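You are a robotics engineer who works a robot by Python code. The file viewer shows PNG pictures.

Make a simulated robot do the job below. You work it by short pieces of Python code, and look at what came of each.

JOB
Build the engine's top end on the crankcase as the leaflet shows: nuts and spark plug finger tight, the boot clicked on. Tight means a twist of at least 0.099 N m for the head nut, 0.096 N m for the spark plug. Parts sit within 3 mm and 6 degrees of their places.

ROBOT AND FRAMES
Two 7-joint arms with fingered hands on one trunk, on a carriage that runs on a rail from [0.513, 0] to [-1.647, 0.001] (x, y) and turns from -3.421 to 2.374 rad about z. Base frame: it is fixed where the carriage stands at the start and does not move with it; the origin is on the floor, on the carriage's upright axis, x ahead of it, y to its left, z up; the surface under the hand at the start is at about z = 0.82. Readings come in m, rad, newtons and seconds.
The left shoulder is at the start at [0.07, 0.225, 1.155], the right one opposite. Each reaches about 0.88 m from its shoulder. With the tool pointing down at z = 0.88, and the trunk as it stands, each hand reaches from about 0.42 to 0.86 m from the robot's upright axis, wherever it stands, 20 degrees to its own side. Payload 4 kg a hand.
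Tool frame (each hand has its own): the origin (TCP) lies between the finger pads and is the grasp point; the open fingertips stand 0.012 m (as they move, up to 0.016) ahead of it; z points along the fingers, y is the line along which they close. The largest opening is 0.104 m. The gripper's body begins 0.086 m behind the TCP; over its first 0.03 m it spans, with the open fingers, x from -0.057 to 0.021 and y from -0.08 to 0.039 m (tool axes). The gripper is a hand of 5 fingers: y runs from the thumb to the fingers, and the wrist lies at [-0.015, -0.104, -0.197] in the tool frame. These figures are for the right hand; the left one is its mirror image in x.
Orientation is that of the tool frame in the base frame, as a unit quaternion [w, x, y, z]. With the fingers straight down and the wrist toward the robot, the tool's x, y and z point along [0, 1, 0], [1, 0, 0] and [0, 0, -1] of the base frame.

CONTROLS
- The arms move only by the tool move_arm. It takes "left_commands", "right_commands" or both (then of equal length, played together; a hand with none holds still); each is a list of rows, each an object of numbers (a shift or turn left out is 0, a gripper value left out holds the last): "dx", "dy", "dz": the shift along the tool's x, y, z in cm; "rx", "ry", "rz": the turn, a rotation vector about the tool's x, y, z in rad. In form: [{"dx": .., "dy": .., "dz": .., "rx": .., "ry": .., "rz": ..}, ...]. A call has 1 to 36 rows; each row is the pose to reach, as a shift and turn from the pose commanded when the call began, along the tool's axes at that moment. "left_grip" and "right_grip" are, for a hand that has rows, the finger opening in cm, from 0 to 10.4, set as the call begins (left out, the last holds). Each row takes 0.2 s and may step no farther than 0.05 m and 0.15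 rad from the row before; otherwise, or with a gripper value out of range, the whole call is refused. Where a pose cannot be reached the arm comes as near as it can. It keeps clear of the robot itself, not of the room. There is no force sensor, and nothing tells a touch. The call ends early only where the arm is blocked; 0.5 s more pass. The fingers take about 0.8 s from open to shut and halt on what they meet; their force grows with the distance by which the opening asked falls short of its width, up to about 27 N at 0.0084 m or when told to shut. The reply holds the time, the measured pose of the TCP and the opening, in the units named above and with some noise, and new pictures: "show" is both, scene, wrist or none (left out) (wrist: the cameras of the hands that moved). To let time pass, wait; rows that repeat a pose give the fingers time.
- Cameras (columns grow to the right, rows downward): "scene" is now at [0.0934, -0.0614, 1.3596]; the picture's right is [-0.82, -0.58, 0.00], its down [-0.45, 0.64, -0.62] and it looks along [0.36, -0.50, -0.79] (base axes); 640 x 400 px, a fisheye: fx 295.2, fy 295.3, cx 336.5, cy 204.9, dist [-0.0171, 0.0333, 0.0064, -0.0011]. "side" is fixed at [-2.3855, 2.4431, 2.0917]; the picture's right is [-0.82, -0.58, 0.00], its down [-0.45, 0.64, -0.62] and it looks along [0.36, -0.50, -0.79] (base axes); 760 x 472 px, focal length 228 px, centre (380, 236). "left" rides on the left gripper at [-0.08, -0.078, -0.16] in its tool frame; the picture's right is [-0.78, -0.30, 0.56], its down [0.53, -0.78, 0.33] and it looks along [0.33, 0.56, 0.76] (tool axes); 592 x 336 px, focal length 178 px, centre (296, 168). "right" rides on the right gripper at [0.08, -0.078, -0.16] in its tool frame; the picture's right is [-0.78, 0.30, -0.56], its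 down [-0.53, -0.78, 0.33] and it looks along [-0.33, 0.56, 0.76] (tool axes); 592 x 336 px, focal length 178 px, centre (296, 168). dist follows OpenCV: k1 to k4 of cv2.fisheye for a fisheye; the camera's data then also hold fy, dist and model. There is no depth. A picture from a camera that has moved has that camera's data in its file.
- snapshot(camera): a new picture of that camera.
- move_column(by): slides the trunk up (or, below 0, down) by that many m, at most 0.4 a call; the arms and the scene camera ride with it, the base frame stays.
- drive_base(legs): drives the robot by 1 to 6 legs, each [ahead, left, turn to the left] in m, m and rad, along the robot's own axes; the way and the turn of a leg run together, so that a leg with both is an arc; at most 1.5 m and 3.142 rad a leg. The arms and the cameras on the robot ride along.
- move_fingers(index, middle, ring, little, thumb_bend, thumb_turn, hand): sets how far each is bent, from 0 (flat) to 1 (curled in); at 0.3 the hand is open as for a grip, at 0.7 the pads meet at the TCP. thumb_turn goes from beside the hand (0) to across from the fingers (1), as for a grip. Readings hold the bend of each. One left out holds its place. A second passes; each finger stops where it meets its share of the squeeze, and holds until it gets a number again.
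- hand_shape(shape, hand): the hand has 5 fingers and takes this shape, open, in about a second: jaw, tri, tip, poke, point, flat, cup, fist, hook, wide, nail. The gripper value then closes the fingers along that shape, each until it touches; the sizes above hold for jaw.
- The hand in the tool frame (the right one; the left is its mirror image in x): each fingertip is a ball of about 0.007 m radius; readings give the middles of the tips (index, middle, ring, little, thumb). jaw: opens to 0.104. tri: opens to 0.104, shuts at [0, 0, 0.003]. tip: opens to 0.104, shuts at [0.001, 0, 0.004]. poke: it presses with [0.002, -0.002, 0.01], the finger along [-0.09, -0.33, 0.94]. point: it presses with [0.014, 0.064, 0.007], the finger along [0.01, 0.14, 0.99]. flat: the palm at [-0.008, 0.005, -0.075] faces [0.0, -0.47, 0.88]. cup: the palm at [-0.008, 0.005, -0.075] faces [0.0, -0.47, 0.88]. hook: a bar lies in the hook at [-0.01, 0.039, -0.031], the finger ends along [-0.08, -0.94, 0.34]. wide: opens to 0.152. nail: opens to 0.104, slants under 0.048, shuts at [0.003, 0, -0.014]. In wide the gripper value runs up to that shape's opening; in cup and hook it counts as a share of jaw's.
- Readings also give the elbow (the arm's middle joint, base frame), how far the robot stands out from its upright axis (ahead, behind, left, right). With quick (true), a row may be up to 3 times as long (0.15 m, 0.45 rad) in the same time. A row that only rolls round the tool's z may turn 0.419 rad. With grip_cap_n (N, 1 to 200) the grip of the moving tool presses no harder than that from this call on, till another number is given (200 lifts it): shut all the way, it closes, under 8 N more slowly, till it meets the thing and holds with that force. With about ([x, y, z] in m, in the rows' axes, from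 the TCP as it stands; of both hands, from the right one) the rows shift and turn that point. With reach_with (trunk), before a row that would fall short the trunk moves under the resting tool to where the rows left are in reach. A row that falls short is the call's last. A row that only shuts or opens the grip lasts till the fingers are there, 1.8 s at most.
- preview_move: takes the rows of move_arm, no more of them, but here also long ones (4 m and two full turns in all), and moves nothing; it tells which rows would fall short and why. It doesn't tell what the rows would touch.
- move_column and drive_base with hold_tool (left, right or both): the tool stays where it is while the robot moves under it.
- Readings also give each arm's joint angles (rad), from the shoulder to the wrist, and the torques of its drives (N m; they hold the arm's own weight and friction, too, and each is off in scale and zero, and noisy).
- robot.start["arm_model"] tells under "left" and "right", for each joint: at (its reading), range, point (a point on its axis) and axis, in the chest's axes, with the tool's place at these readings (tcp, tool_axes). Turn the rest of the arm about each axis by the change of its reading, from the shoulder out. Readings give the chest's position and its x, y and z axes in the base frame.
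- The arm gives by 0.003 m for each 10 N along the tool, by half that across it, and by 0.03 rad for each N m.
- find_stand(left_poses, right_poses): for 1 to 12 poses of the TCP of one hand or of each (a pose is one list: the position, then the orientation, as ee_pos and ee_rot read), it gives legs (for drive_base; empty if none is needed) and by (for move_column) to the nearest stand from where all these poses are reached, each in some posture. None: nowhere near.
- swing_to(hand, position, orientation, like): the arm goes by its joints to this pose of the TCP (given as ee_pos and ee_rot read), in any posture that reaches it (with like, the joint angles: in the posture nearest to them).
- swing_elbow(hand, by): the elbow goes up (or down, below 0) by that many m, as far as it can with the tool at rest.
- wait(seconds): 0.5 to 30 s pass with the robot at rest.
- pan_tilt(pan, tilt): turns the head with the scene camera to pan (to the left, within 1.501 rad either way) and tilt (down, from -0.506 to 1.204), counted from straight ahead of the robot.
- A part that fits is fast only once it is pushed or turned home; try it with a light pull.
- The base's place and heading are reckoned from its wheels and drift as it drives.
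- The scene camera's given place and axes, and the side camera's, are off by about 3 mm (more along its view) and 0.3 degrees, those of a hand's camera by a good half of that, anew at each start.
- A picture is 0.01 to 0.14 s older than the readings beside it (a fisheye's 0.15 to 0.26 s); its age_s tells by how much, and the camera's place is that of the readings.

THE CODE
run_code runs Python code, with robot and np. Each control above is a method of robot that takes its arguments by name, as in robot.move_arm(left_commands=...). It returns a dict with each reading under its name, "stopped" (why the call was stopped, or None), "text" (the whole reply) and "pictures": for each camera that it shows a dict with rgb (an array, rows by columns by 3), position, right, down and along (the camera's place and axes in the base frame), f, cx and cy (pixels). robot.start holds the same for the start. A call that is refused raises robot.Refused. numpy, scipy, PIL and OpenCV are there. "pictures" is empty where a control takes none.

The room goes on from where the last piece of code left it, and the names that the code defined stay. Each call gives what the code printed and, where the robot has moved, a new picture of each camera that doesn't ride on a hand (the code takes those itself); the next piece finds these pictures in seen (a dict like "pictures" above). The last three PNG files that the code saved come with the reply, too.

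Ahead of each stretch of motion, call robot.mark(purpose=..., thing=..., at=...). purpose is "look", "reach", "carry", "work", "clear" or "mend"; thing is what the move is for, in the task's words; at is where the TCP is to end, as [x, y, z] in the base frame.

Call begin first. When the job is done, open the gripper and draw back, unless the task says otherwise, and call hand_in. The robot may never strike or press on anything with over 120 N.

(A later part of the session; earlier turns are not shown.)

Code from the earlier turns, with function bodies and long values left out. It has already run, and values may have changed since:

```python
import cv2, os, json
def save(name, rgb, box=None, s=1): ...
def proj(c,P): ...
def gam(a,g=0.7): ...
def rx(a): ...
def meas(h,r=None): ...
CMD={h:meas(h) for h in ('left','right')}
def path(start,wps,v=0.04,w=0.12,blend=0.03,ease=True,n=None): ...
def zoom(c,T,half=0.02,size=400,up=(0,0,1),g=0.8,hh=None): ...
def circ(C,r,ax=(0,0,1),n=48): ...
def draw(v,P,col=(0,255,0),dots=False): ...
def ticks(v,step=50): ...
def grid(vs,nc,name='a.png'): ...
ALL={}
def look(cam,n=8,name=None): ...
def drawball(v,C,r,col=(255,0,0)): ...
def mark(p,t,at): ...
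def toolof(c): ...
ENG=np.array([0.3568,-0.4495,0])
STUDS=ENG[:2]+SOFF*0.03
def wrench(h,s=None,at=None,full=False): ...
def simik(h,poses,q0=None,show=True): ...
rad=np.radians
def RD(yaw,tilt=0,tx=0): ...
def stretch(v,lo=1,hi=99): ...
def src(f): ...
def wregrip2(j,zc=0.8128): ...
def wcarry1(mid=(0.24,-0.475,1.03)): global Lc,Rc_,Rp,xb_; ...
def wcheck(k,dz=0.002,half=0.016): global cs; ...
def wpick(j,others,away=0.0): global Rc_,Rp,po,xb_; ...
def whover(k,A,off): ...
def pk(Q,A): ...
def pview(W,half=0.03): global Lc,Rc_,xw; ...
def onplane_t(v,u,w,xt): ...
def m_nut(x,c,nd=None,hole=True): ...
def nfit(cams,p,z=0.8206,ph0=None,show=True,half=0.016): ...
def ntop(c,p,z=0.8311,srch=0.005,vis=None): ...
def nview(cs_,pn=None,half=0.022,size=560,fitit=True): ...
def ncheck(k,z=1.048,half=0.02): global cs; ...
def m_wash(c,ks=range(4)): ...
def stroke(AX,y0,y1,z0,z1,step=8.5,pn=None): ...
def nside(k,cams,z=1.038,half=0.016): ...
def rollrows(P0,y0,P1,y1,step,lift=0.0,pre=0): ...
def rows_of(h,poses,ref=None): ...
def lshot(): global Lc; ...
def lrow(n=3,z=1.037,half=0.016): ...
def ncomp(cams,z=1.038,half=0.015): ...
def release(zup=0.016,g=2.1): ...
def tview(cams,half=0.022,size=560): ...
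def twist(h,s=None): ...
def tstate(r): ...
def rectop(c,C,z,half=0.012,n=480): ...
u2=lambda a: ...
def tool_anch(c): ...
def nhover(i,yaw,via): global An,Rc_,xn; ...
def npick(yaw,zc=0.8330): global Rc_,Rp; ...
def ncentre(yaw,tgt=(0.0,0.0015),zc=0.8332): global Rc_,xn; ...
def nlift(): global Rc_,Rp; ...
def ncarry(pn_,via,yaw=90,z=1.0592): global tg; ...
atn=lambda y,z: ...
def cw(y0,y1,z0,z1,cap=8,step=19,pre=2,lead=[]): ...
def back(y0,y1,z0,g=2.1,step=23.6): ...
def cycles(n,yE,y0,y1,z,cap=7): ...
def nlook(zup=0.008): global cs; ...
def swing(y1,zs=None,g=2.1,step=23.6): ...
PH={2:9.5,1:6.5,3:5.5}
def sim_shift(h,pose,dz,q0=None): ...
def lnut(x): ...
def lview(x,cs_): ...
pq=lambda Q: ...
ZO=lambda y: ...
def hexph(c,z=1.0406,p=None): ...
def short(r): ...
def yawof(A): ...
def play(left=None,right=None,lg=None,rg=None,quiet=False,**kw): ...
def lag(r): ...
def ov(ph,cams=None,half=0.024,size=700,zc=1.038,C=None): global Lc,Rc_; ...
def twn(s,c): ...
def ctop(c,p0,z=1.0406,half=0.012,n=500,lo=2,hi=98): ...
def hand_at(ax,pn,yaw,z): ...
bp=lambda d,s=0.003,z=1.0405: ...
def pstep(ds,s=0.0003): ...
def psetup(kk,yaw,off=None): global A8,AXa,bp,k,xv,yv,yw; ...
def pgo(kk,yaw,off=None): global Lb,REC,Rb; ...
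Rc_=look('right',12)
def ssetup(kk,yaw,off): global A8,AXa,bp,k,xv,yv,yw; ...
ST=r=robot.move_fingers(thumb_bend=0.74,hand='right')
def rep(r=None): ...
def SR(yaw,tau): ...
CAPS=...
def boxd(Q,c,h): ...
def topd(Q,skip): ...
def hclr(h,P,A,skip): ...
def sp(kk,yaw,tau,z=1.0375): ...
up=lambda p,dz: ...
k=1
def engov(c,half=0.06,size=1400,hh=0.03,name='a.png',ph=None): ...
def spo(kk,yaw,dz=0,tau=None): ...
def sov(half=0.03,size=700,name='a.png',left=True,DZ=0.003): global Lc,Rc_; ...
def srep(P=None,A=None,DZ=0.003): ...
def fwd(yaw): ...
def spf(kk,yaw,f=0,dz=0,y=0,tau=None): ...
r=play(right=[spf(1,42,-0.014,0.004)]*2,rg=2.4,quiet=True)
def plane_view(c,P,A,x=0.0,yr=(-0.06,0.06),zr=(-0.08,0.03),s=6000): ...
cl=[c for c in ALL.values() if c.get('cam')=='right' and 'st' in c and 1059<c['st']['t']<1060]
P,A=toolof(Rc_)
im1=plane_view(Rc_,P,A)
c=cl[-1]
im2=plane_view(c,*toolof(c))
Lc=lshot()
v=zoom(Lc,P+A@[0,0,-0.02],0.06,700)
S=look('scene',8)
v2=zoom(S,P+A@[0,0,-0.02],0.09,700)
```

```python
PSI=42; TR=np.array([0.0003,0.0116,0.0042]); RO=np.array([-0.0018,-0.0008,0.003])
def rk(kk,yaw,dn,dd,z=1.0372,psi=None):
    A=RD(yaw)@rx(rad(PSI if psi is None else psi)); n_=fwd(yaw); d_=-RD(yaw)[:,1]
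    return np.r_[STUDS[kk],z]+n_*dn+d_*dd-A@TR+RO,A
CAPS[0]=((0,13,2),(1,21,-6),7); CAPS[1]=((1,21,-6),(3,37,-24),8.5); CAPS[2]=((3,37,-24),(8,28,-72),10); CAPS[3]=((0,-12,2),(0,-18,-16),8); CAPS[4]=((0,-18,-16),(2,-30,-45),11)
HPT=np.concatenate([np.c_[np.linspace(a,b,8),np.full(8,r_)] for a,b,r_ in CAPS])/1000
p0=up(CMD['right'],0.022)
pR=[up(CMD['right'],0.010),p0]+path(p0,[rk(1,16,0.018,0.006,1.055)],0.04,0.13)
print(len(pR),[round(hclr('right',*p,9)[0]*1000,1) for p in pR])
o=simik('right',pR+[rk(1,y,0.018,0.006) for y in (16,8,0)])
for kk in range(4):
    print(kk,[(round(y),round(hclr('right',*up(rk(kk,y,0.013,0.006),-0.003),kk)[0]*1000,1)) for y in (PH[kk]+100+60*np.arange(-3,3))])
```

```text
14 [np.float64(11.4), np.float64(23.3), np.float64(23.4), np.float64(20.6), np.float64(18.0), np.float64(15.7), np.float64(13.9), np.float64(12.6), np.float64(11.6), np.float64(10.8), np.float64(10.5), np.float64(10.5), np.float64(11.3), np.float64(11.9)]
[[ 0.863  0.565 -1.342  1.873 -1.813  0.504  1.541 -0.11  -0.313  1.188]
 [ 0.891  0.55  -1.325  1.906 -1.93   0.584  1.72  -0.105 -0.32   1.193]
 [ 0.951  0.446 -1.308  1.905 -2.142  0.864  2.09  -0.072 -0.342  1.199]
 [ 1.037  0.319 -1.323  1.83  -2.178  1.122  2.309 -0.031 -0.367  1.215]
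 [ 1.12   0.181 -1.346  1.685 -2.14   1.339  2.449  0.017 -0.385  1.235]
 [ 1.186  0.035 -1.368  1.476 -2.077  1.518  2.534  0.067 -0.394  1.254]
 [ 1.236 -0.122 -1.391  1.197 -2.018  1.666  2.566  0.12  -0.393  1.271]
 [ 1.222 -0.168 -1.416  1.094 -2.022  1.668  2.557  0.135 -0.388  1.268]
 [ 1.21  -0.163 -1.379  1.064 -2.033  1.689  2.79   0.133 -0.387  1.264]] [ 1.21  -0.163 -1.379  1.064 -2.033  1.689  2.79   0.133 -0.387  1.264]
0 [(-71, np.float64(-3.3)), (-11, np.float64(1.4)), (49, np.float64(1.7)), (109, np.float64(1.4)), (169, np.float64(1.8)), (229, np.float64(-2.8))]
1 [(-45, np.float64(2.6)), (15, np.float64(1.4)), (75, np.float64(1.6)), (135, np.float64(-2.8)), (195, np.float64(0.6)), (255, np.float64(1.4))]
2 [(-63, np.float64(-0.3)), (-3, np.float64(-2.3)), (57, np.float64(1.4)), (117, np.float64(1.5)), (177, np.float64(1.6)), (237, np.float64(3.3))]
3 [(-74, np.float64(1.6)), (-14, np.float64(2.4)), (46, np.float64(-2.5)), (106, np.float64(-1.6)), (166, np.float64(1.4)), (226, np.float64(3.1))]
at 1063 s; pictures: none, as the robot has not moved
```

```python
def hhd(pl,pr,gl=0.04):
    L=HPT[:,:3]*[-1,1,1]; L=L.copy(); L[:24,1]+=gl*np.linspace(1,0.3,24); L[24:48,1]-=gl*np.linspace(1,0.3,24)
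    a=pl[0]+L@pl[1].T; b=pr[0]+HPT[:,:3]@pr[1].T
    return (np.linalg.norm(a[:,None]-b[None],axis=2)-HPT[:,3][:,None]-HPT[:,3][None]).min()
p0=up(CMD['right'],0.022)
pR=[up(CMD['right'],0.010),p0]+path(p0,[rk(1,75,0.018,0.006,1.052)],0.04,0.13)
print(len(pR),[round(float(hclr('right',*p,9)[0])*1000,1) for p in pR],round(hhd(CMD['left'],pR[-1]),3),round(hhd(CMD['left'],rk(1,58,0.02,0.006)),3))
o=simik('right',pR+[rk(1,y,0.018,0.006) for y in (70,60)])
```

```text
12 [11.4, 23.3, 22.4, 19.9, 16.9, 14.3, 12.1, 10.4, 9.3, 8.8, 8.8, 8.8] 0.047 0.021
[[ 0.863  0.565 -1.342  1.873 -1.813  0.504  1.541 -0.11  -0.313  1.188]
 [ 0.879  0.569 -1.332  1.895 -1.824  0.522  1.576 -0.111 -0.315  1.192]
 [ 0.913  0.547 -1.341  1.893 -1.875  0.591  1.64  -0.104 -0.324  1.198]
 [ 0.983  0.494 -1.364  1.878 -1.935  0.725  1.727 -0.087 -0.342  1.21 ]
 [ 1.053  0.434 -1.393  1.849 -1.958  0.854  1.782 -0.068 -0.359  1.224]
 [ 1.12   0.366 -1.425  1.807 -1.959  0.975  1.815 -0.045 -0.375  1.239]
 [ 1.182  0.291 -1.458  1.752 -1.947  1.087  1.833 -0.02  -0.388  1.254]
 [ 1.237  0.212 -1.492  1.684 -1.927  1.193  1.837  0.007 -0.398  1.269]
 [ 1.284  0.128 -1.527  1.604 -1.904  1.292  1.83   0.035 -0.405  1.283]
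 [ 1.324  0.041 -1.562  1.512 -1.88   1.386  1.812  0.065 -0.408  1.295]
 [ 1.355 -0.049 -1.6    1.409 -1.858  1.474  1.783  0.096 -0.407  1.305]
 [ 1.367 -0.095 -1.62   1.352 -1.849  1.516  1.765  0.111 -0.405  1.309]
 [ 1.342 -0.108 -1.631  1.313 -1.867  1.502  1.832  0.116 -0.402  1.301]
 [ 1.335 -0.126 -1.617  1.265 -1.87   1.52   1.973  0.122 -0.401  1.299]] [ 1.335 -0.126 -1.617  1.265 -1.87   1.52   1.973  0.122 -0.401  1.299]
at 1063 s; pictures: none, as the robot has not moved
```

```python
mark('reach','head nut B',rk(1,75,0.018,0.006)[0])
r=play(right=pR[:2],quiet=True)
r=play(right=pR[2:]+[rk(1,75,0.018,0.006,1.046)],rg=1.0,grip_cap_n=100)
YW=75
def rrep(P=None,A=None,DZ=0.0035):
    if P is None: P,A=meas('right')
    t=np.array(ST['right_fingertips'][0]); B=P+A@t-[0,0,DZ]-np.r_[STUDS[k],0]; n_=fwd(YW); d_=-RD(YW)[:,1]; F=wrench('right')
    print(ST['t'],ST['stopped'],'tip (n,d,z)',np.round([B@n_*1000,B@d_*1000,B[2]*1000],1),'tool',(t*1000).round(1),'F(-n,d,z)',np.round([-F@n_,F@d_,F[2]],1))
def rov(half=0.028,size=700,name='a.png',DZ=0.0035,left=True):
    global Rc_,Lc
    Rc_=look('right',12); P,A=toolof(Rc_); vs=[]; C=STUDS[k]; cs=[(Rc_,DZ)]
    if left: Lc=lshot(); cs.append((Lc,0))
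    for c,dz in cs:
        v=stretch(zoom(c,np.r_[C[:2],1.037+dz],half,size,hh=half*0.75),0.5,99.5); ticks(v,50); vs.append(v)
        drawball(v,P+A@np.array(ST['right_fingertips'][0])+[0,0,dz-DZ],0.0065)
        t_=np.radians(PH[k]+60*np.arange(6))
        draw(v,np.c_[C[0]+0.0075*np.cos(t_),C[1]+0.0075*np.sin(t_),np.full(6,1.0406+dz)],dots=True)
        draw(v,circ(np.r_[C[:2],1.0286+dz],0.0085,np.array([0,0,1.]),24),(0,255,255),True)
    rrep(P,A,DZ)
    if name: grid(vs,2,name)
    return vs
rov();
```

```text
t 1066.7 stopped: None
  right [ 0.402 -0.497  1.059] err [ 2.5 -0.2 -1.2] [-0.   0.4 -0. ] gap 0.0069 F [ 0.  -0.6 -0.7] q [1.35, -0.11, -1.62, 1.33, -1.86, 1.52, 1.76]
1066.7 None tip (n,d,z) [  19.4    6.7 1046.2] tool [ 1.  11.9  3.2] F(-n,d,z) [-0.2  0.6 -0.7]
at 1067 s; pictures: scene, side, a.png
```

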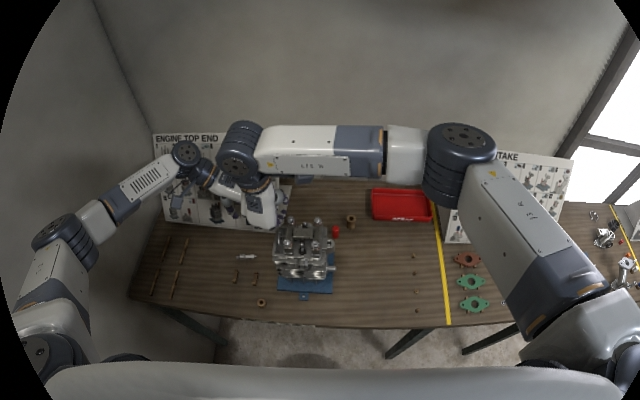

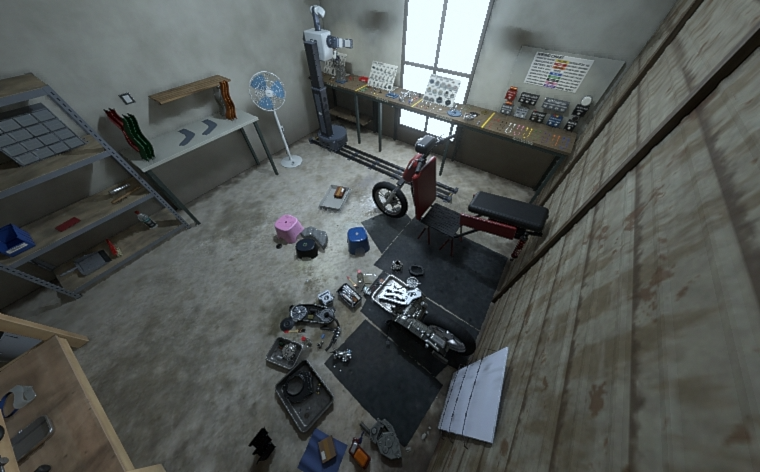

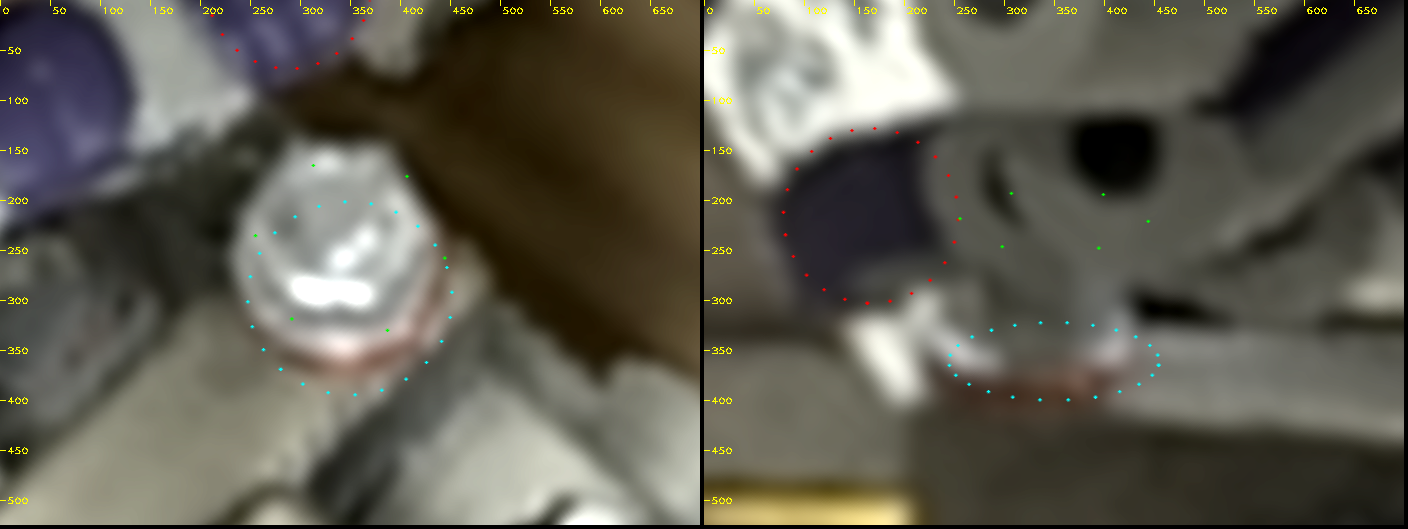

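```python
PH[1]=39.5
P,A=toolof(Rc_); B=P+A@np.array(ST['right_fingertips'][0]); vs=[]
for c,dz in ((Rc_,0),(Lc,-0.0035)):
    v=stretch(zoom(c,B+RD(YW)[:,1]*0.012+[0,0,dz],0.045,700),0.5,99.5); ticks(v,50); vs.append(v)
    for L in (0,0.01,0.02,0.03): drawball(v,B+RD(YW)[:,1]*L+[0,0,dz],0.007)
grid(vs,2,'a.png')
```

```text
at 1067 s; pictures: a.png
```

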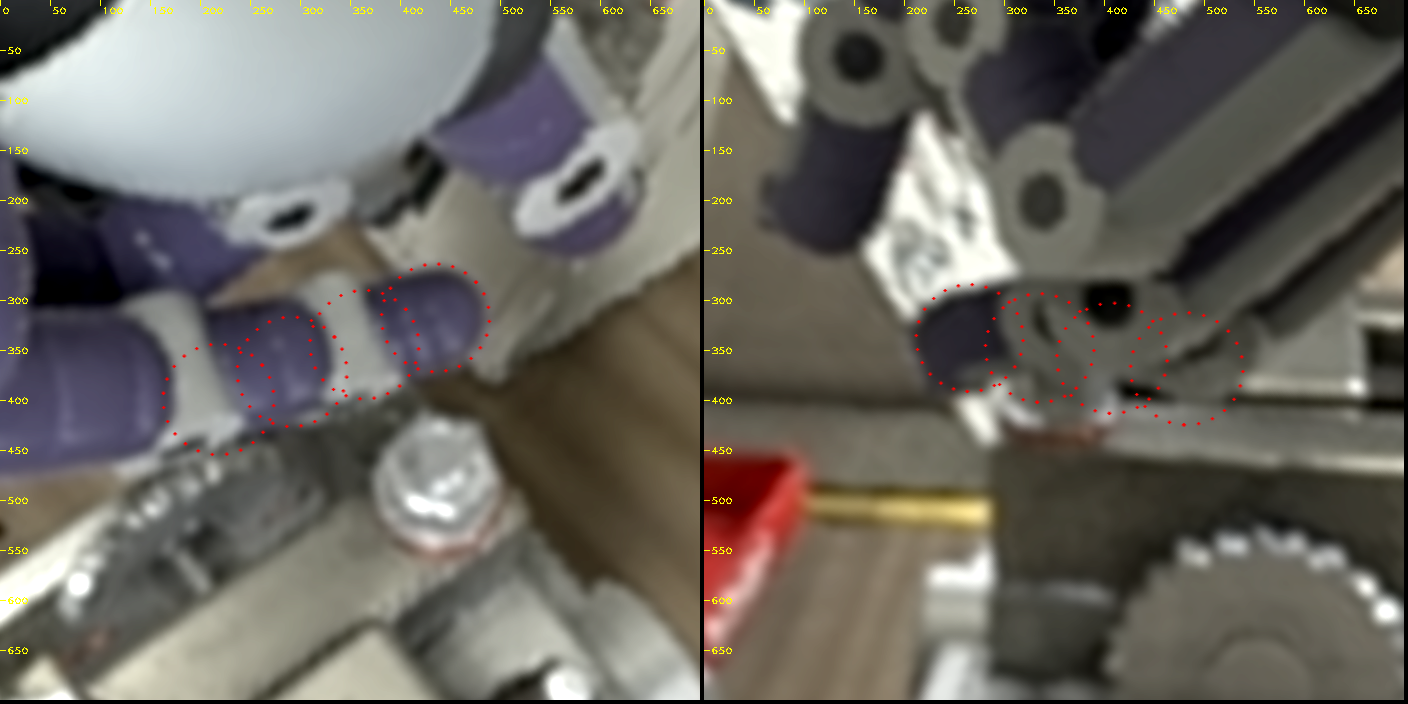

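```python
YW=80
mark('work','head nut B',rk(1,YW,0.0,0.008)[0])
r=play(right=[rk(1,78,0.0175,0.006,1.041),rk(1,YW,0.017,0.006,1.0376),rk(1,YW,0.014,0.006,1.0376)],quiet=True); rrep()
r=play(right=[rk(1,YW,dn,0.006,1.0376) for dn in (0.010,0.006,0.003)],quiet=True)
rov();
```

```text
1067.8 None tip (n,d,z) [  15.6    5.3 1036.3] tool [ 1.  11.9  3.2] F(-n,d,z) [ 1.1  0.2 -0.9]
1068.9 None tip (n,d,z) [  10.6    9.6 1042.6] tool [0.8 8.9 2.9] F(-n,d,z) [10.2 -2.6 -4.2]
at 1069 s; pictures: scene, side, a.png
```

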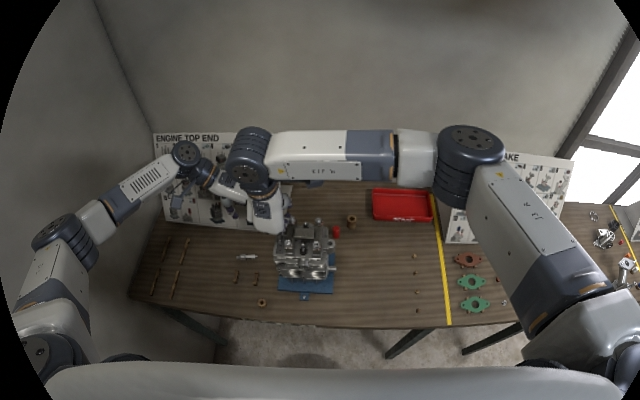

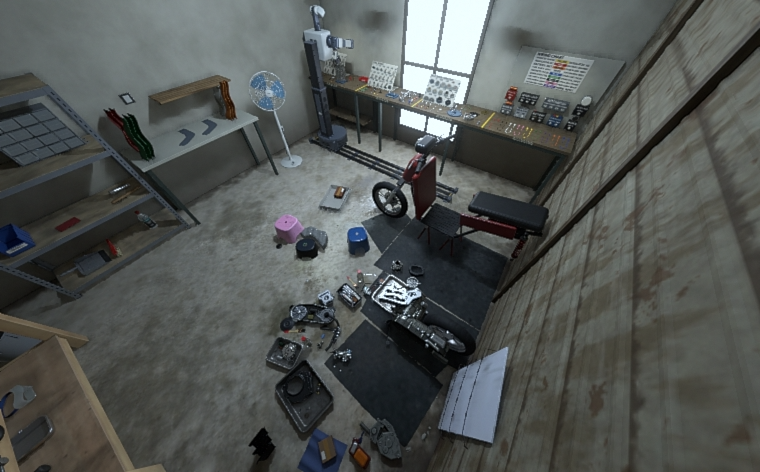

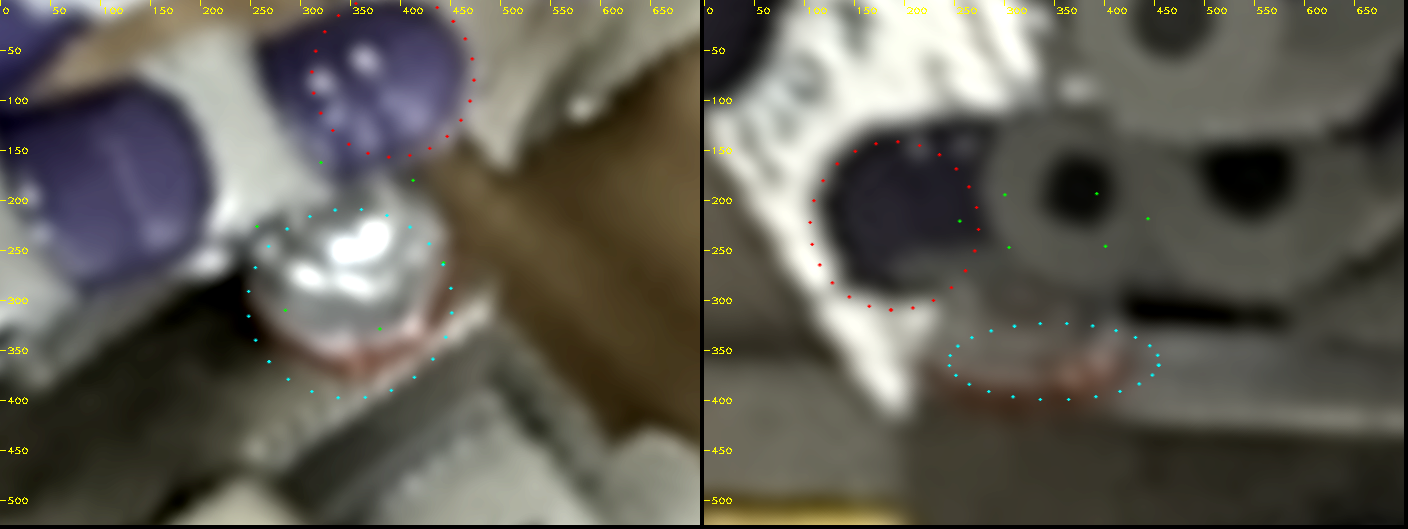

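```python
mark('mend','head nut B',rk(1,YW,0.021,0.004,1.0355)[0])
r=play(right=[rk(1,YW,dn,0.005,z) for dn,z in ((0.010,1.0376),(0.017,1.037),(0.021,1.036),(0.021,1.036))],quiet=True)
rov(DZ=0.002);
```

```text
1070.3 None tip (n,d,z) [  21.7    5.6 1037.5] tool [ 0.6 11.3  3.8] F(-n,d,z) [-0.3  0.5 -0.3]
at 1070 s; pictures: scene, side, a.png
```

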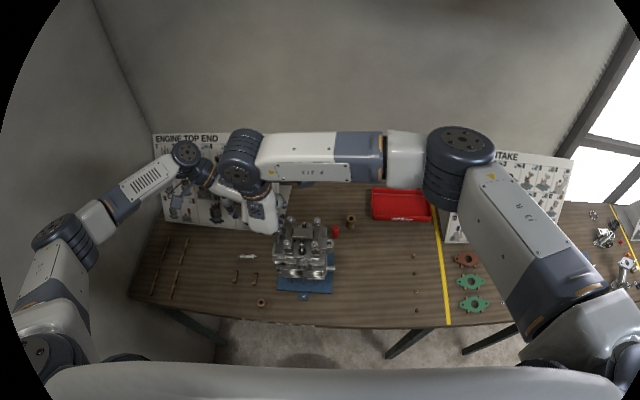

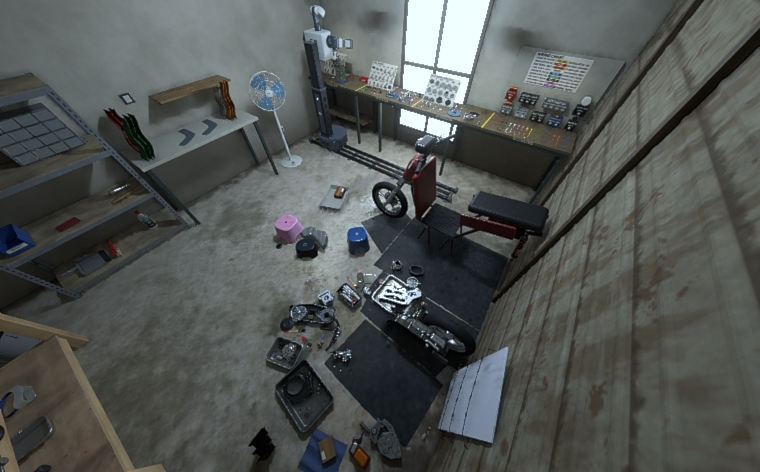

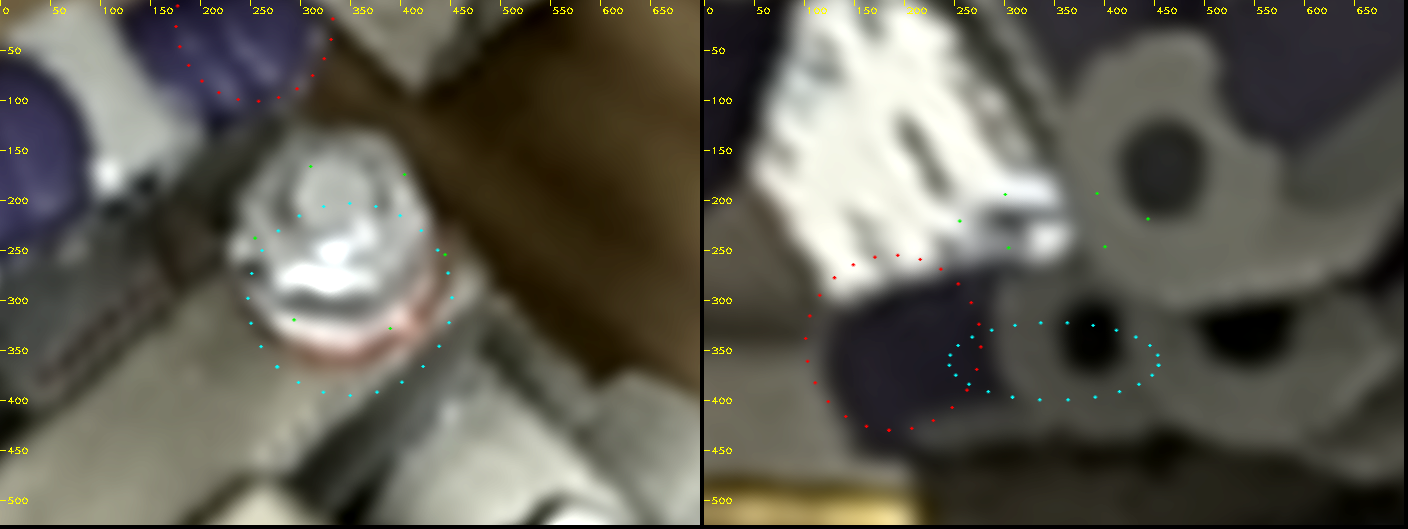

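```python
def topov(c,half=0.062,size=1000,name='a.png',ph=None):
    ph=ph or PH
    v=stretch(zoom(c,ENG+[0,0,1.033],half,size),0.5,99.5); ticks(v,50)
    for j in range(4):
        t_=np.radians(ph[j]+60*np.arange(6)); C=STUDS[j]
        draw(v,np.c_[C[0]+0.0075*np.cos(t_),C[1]+0.0075*np.sin(t_),np.full(6,1.0406)],dots=True)
        draw(v,circ(np.r_[C[:2],1.0286],0.0085,np.array([0,0,1.]),24),(0,255,255),True)
        draw(v,circ(np.r_[C[:2],1.044],0.0035,np.array([0,0,1.]),12),(255,0,0),True)
    if name: save(name,v['rgb'])
    return v
vT=topov(Rc_)
v=stretch(zoom(Lc,ENG+[0.03,0,1.025],0.07,1200,hh=0.04),0.5,99.5); ticks(v,50)
draw(v,np.array([ENG+[0.039,y,1.0286] for y in np.linspace(-0.039,0.039,14)]),(0,255,255),True)
for j in (0,1): draw(v,circ(np.r_[STUDS[j],1.0286],0.0085,np.array([0,0,1.]),24),(0,255,255),True)
save('b.png',v['rgb'])
```

```text
at 1070 s; pictures: a.png, b.png
```

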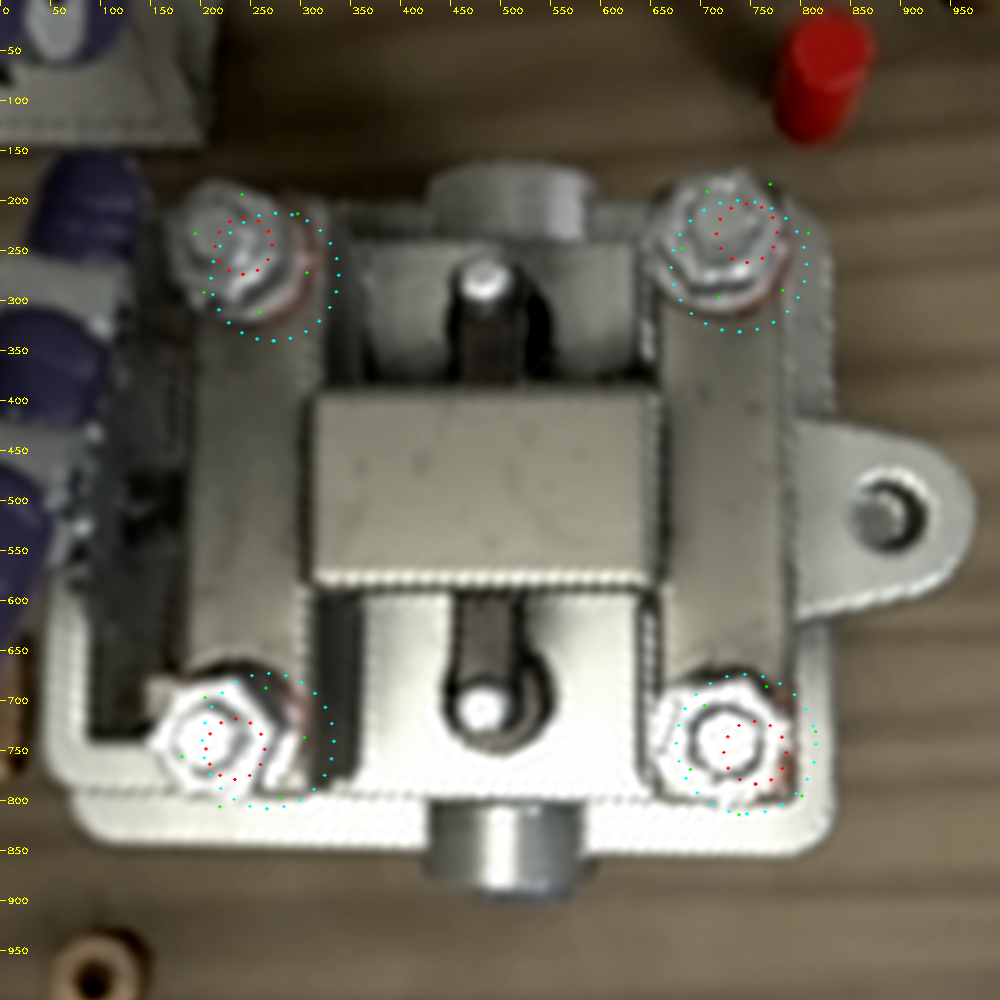

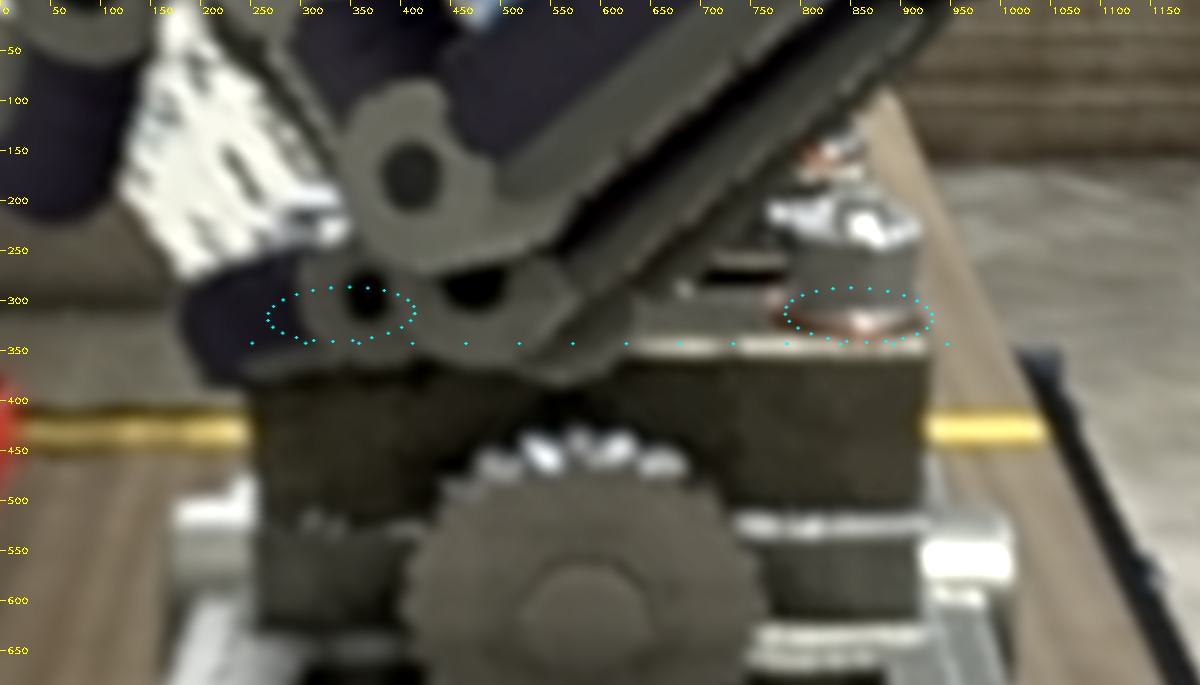

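```python
def rstate(DZ=0.004):
    P,A=meas('right'); t=np.array(ST['right_fingertips'][0]); B=P+A@t-[0,0,DZ]-np.r_[STUDS[k],0]; n_=fwd(YW); d_=-RD(YW)[:,1]; F=wrench('right')
    return np.array([B@n_,B@d_,B[2]])*1000,np.array([-F@n_,F@d_,F[2]]),t*1000
def rstep(dn,dd,z,yaw=None,n=1):
    global RC
    RC=[dn,dd,z]; r=play(right=[rk(k,YW if yaw is None else yaw,dn/1000,dd/1000,z/1000)]*n,quiet=True); B,F,t=rstate()
    print(r['t'],r['stopped'],'cmd',np.round(RC,1),'tip',B.round(1),'F',F.round(1),'tool',t.round(1)); return B,F
mark('work','head nut B',rk(1,YW,0.0,0.008)[0])
B,F=rstep(16.5,6.5,1036.5)
for i in range(5):
    z=RC[2]-1.0-0.7*max(0,B[2]-1036.3)
    B,F=rstep(RC[0]-3,6.5,z)
    if B[2]>1038.2 or F[0]>13: break
rov(DZ=0.004);
```

```text
1071.0 None cmd [  16.5    6.5 1036.5] tip [  16.     5.3 1035.7] F [ 0.2  0.4 -0.2] tool [ 0.6 11.3  3.8]
1071.5 None cmd [  13.5    6.5 1035.5] tip [  14.8    7.3 1034.4] F [ 1.7  0.8 -1.8] tool [ 0.6 11.3  3.8]
1072.1 None cmd [  10.5    6.5 1034.5] tip [  14.2    6.  1034.7] F [ 5.4  1.  -2.7] tool [ 0.6 11.3  3.8]
1072.8 None cmd [   7.5    6.5 1033.5] tip [  13.5    3.6 1030.9] F [12.7  1.3 -2.8] tool [ 1.  12.5  4.3]
1073.3 None cmd [   4.5    6.5 1032.5] tip [  12.1    4.5 1031.5] F [16.2  2.8 -3.8] tool [ 1.5 11.7  4. ]
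1073.3 None tip (n,d,z) [  13.8    3.1 1034.5] tool [ 1.5 11.7  4. ] F(-n,d,z) [16.2  2.8 -3.8]
at 1073 s; pictures: scene, side, a.png
```

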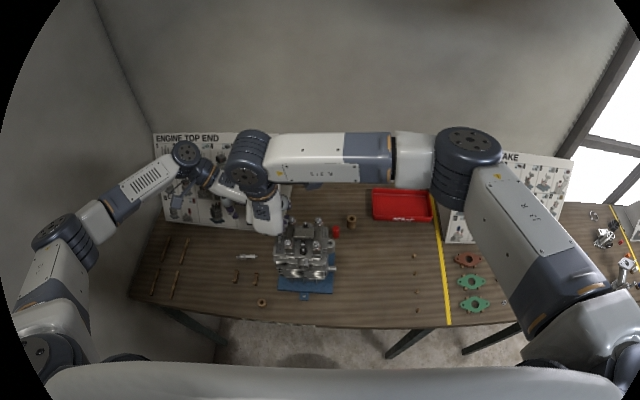

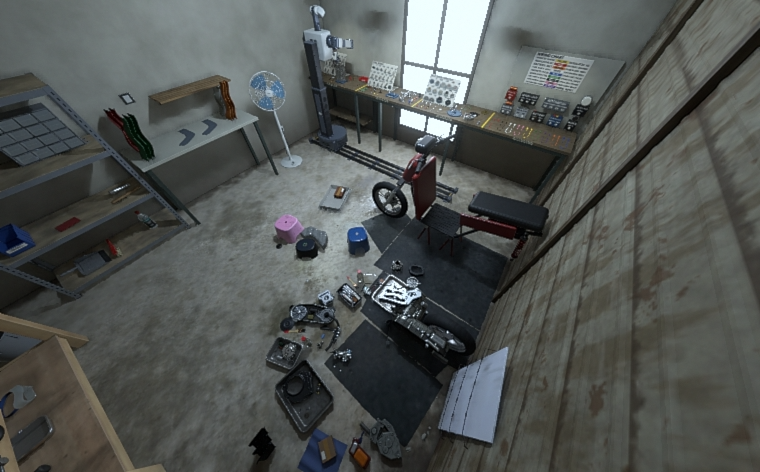

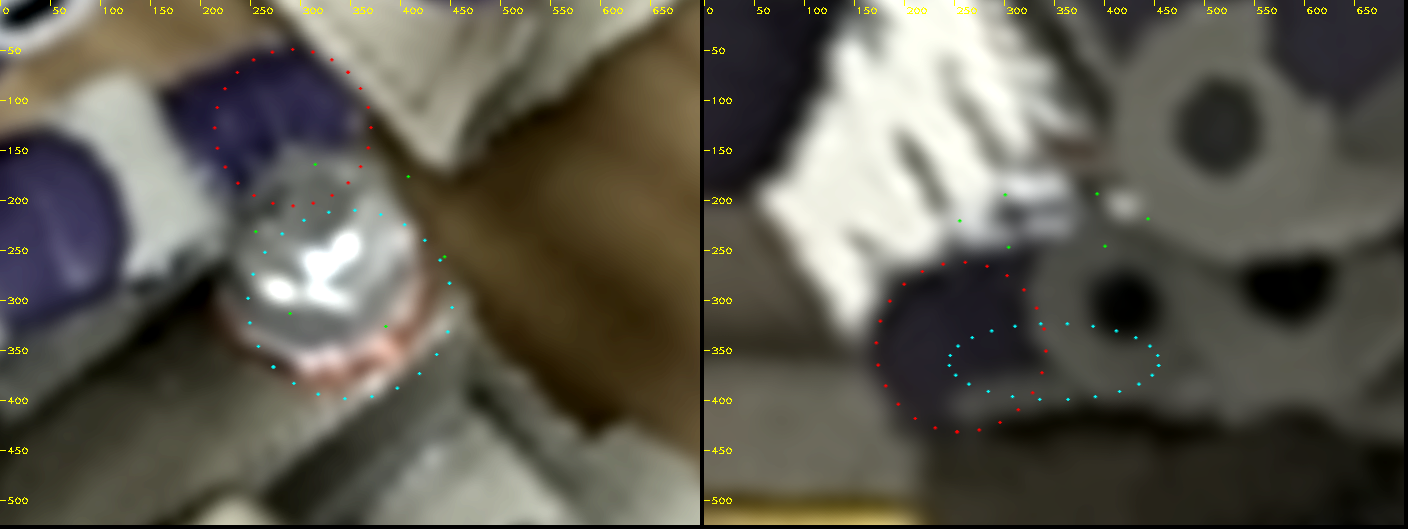

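```python
RL=[]
def rstate(DZ=0.004):
    c=look('right',8); RL.append(c); P,A=toolof(c); t=np.array(ST['right_fingertips'][0]); B=P+A@t-[0,0,DZ]-np.r_[STUDS[k],0]; n_=fwd(YW); d_=-RD(YW)[:,1]; F=wrench('right')
    return np.array([B@n_,B@d_,B[2]])*1000,np.array([-F@n_,F@d_,F[2]]),t*1000
B,F=rstep(2,9.5,1032.7)
for i in range(4):
    z=RC[2]-0.7*(B[2]-1035.5)
    B,F=rstep(RC[0]-(1.0 if F[0]<21 else 0),RC[1]+3,z)
    if B[2]>1038.2 or B[1]>9: break
rov(DZ=0.004);
```

```text
1074.0 None cmd [   2.     9.5 1032.7] tip [  10.5    5.5 1035.8] F [17.5  3.5 -3.8] tool [ 1.6 11.3  3. ]
1074.6 None cmd [   1.    12.5 1032.5] tip [  11.6    9.7 1034.5] F [17.5  4.6 -4.6] tool [ 1.6 11.8  4.2]
1074.6 None tip (n,d,z) [  11.6    9.7 1034.5] tool [ 1.6 11.8  4.2] F(-n,d,z) [17.5  4.6 -4.6]
at 1075 s; pictures: scene, side, a.png
```

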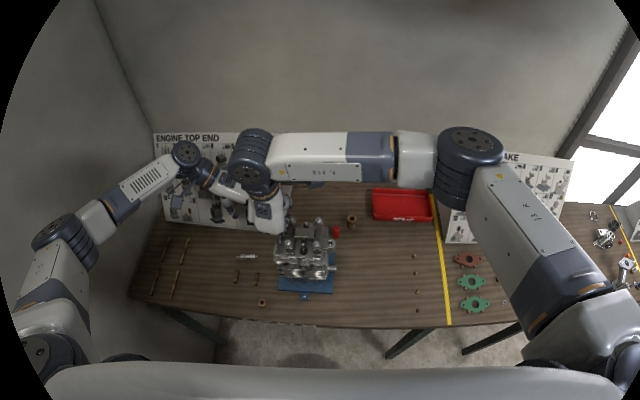

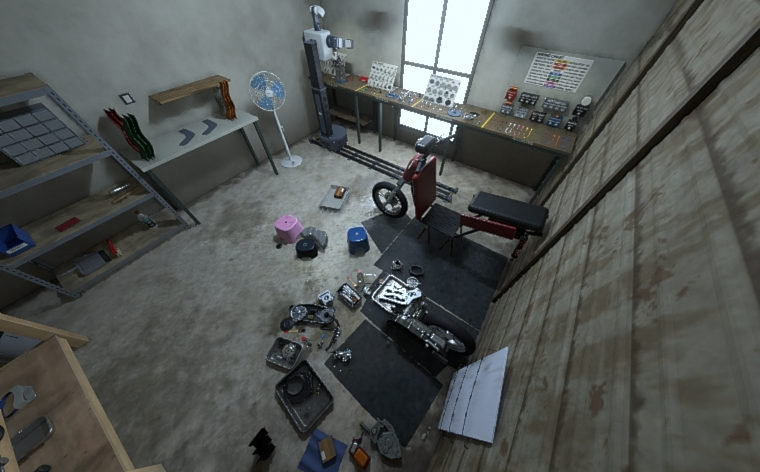

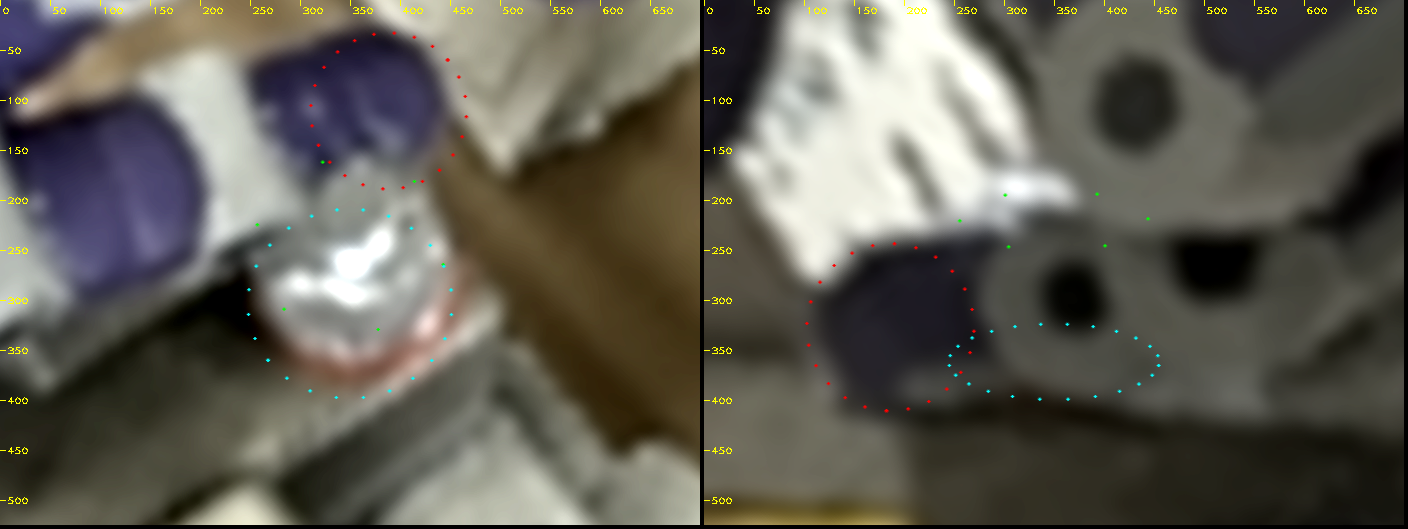

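```python
for i in range(2):
    ST=robot.wait(seconds=1.0); B,F,t=rstate(); print(ST['t'],B.round(1),F.round(1),t.round(1))
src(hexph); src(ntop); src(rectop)
```

```text
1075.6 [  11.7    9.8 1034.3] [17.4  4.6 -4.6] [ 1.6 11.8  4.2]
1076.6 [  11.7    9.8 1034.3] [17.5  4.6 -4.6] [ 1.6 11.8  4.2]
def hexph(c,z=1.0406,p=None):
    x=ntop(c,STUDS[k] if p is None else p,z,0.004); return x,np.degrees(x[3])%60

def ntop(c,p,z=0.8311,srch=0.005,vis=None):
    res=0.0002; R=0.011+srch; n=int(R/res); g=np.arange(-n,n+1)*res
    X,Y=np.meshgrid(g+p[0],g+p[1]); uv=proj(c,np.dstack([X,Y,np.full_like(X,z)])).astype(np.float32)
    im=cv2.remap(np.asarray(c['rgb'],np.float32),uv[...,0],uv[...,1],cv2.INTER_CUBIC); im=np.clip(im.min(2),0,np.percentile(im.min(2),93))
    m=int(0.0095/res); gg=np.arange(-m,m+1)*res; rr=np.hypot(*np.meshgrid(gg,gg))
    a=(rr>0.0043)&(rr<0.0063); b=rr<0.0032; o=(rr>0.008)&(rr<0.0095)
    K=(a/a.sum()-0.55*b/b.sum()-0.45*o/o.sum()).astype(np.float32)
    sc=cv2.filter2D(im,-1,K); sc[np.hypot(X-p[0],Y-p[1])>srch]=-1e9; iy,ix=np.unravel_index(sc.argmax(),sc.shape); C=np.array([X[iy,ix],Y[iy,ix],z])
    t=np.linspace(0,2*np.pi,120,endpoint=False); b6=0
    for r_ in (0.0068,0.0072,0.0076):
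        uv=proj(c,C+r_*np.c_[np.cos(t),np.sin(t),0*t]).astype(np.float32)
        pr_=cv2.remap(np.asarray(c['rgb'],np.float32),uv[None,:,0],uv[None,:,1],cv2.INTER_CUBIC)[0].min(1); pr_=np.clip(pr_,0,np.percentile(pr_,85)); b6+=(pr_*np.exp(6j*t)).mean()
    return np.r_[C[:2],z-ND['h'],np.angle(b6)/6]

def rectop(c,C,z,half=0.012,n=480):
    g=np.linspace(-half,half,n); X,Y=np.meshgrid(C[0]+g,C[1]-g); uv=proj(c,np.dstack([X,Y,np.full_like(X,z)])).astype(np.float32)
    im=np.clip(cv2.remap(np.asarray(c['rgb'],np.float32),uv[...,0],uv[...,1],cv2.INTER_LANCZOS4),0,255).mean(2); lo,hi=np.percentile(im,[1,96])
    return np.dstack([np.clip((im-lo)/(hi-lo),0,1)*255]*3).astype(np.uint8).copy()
at 1077 s; pictures: scene, side
```

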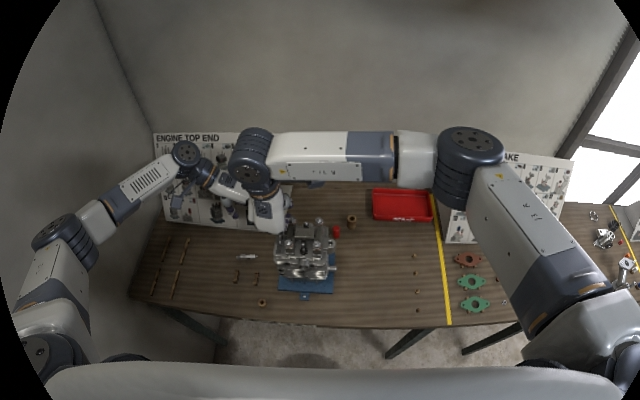

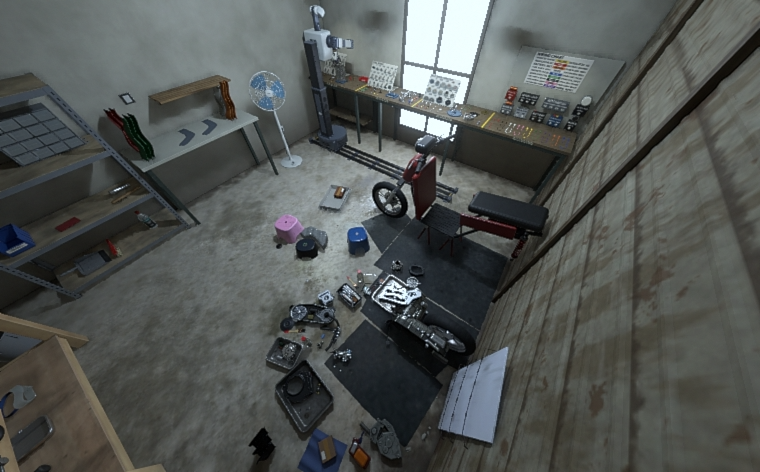

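```python
cs=[c for c in ALL.values() if c.get('cam')=='right' and 'st' in c and c['st']['t']>1066]
seen_t={}
for c in cs: seen_t[c['st']['t']]=c
print(list(seen_t))
def rtop(c,C,z=1.0406,half=0.013,n=390):
    g=np.linspace(-half,half,n); X,Y=np.meshgrid(C[0]+g,C[1]-g); uv=proj(c,np.dstack([X,Y,np.full_like(X,z)])).astype(np.float32)
    im=np.clip(cv2.remap(np.asarray(c['rgb'],np.float32),uv[...,0],uv[...,1],cv2.INTER_LANCZOS4),0,255); lo,hi=np.percentile(im,[1,96])
    return (np.clip((im-lo)/(hi-lo),0,1)*255).astype(np.uint8).copy()
ims=[rtop(c,STUDS[1]+[0.003,-0.001]) for c in list(seen_t.values())]
while len(ims)%4: ims.append(ims[0]*0)
grid(ims,4,'a.png')
```

```text
[1066.7, 1068.9, 1070.3, 1073.3, 1074.0, 1074.6, 1075.6, 1076.6]
at 1077 s; pictures: a.png
```

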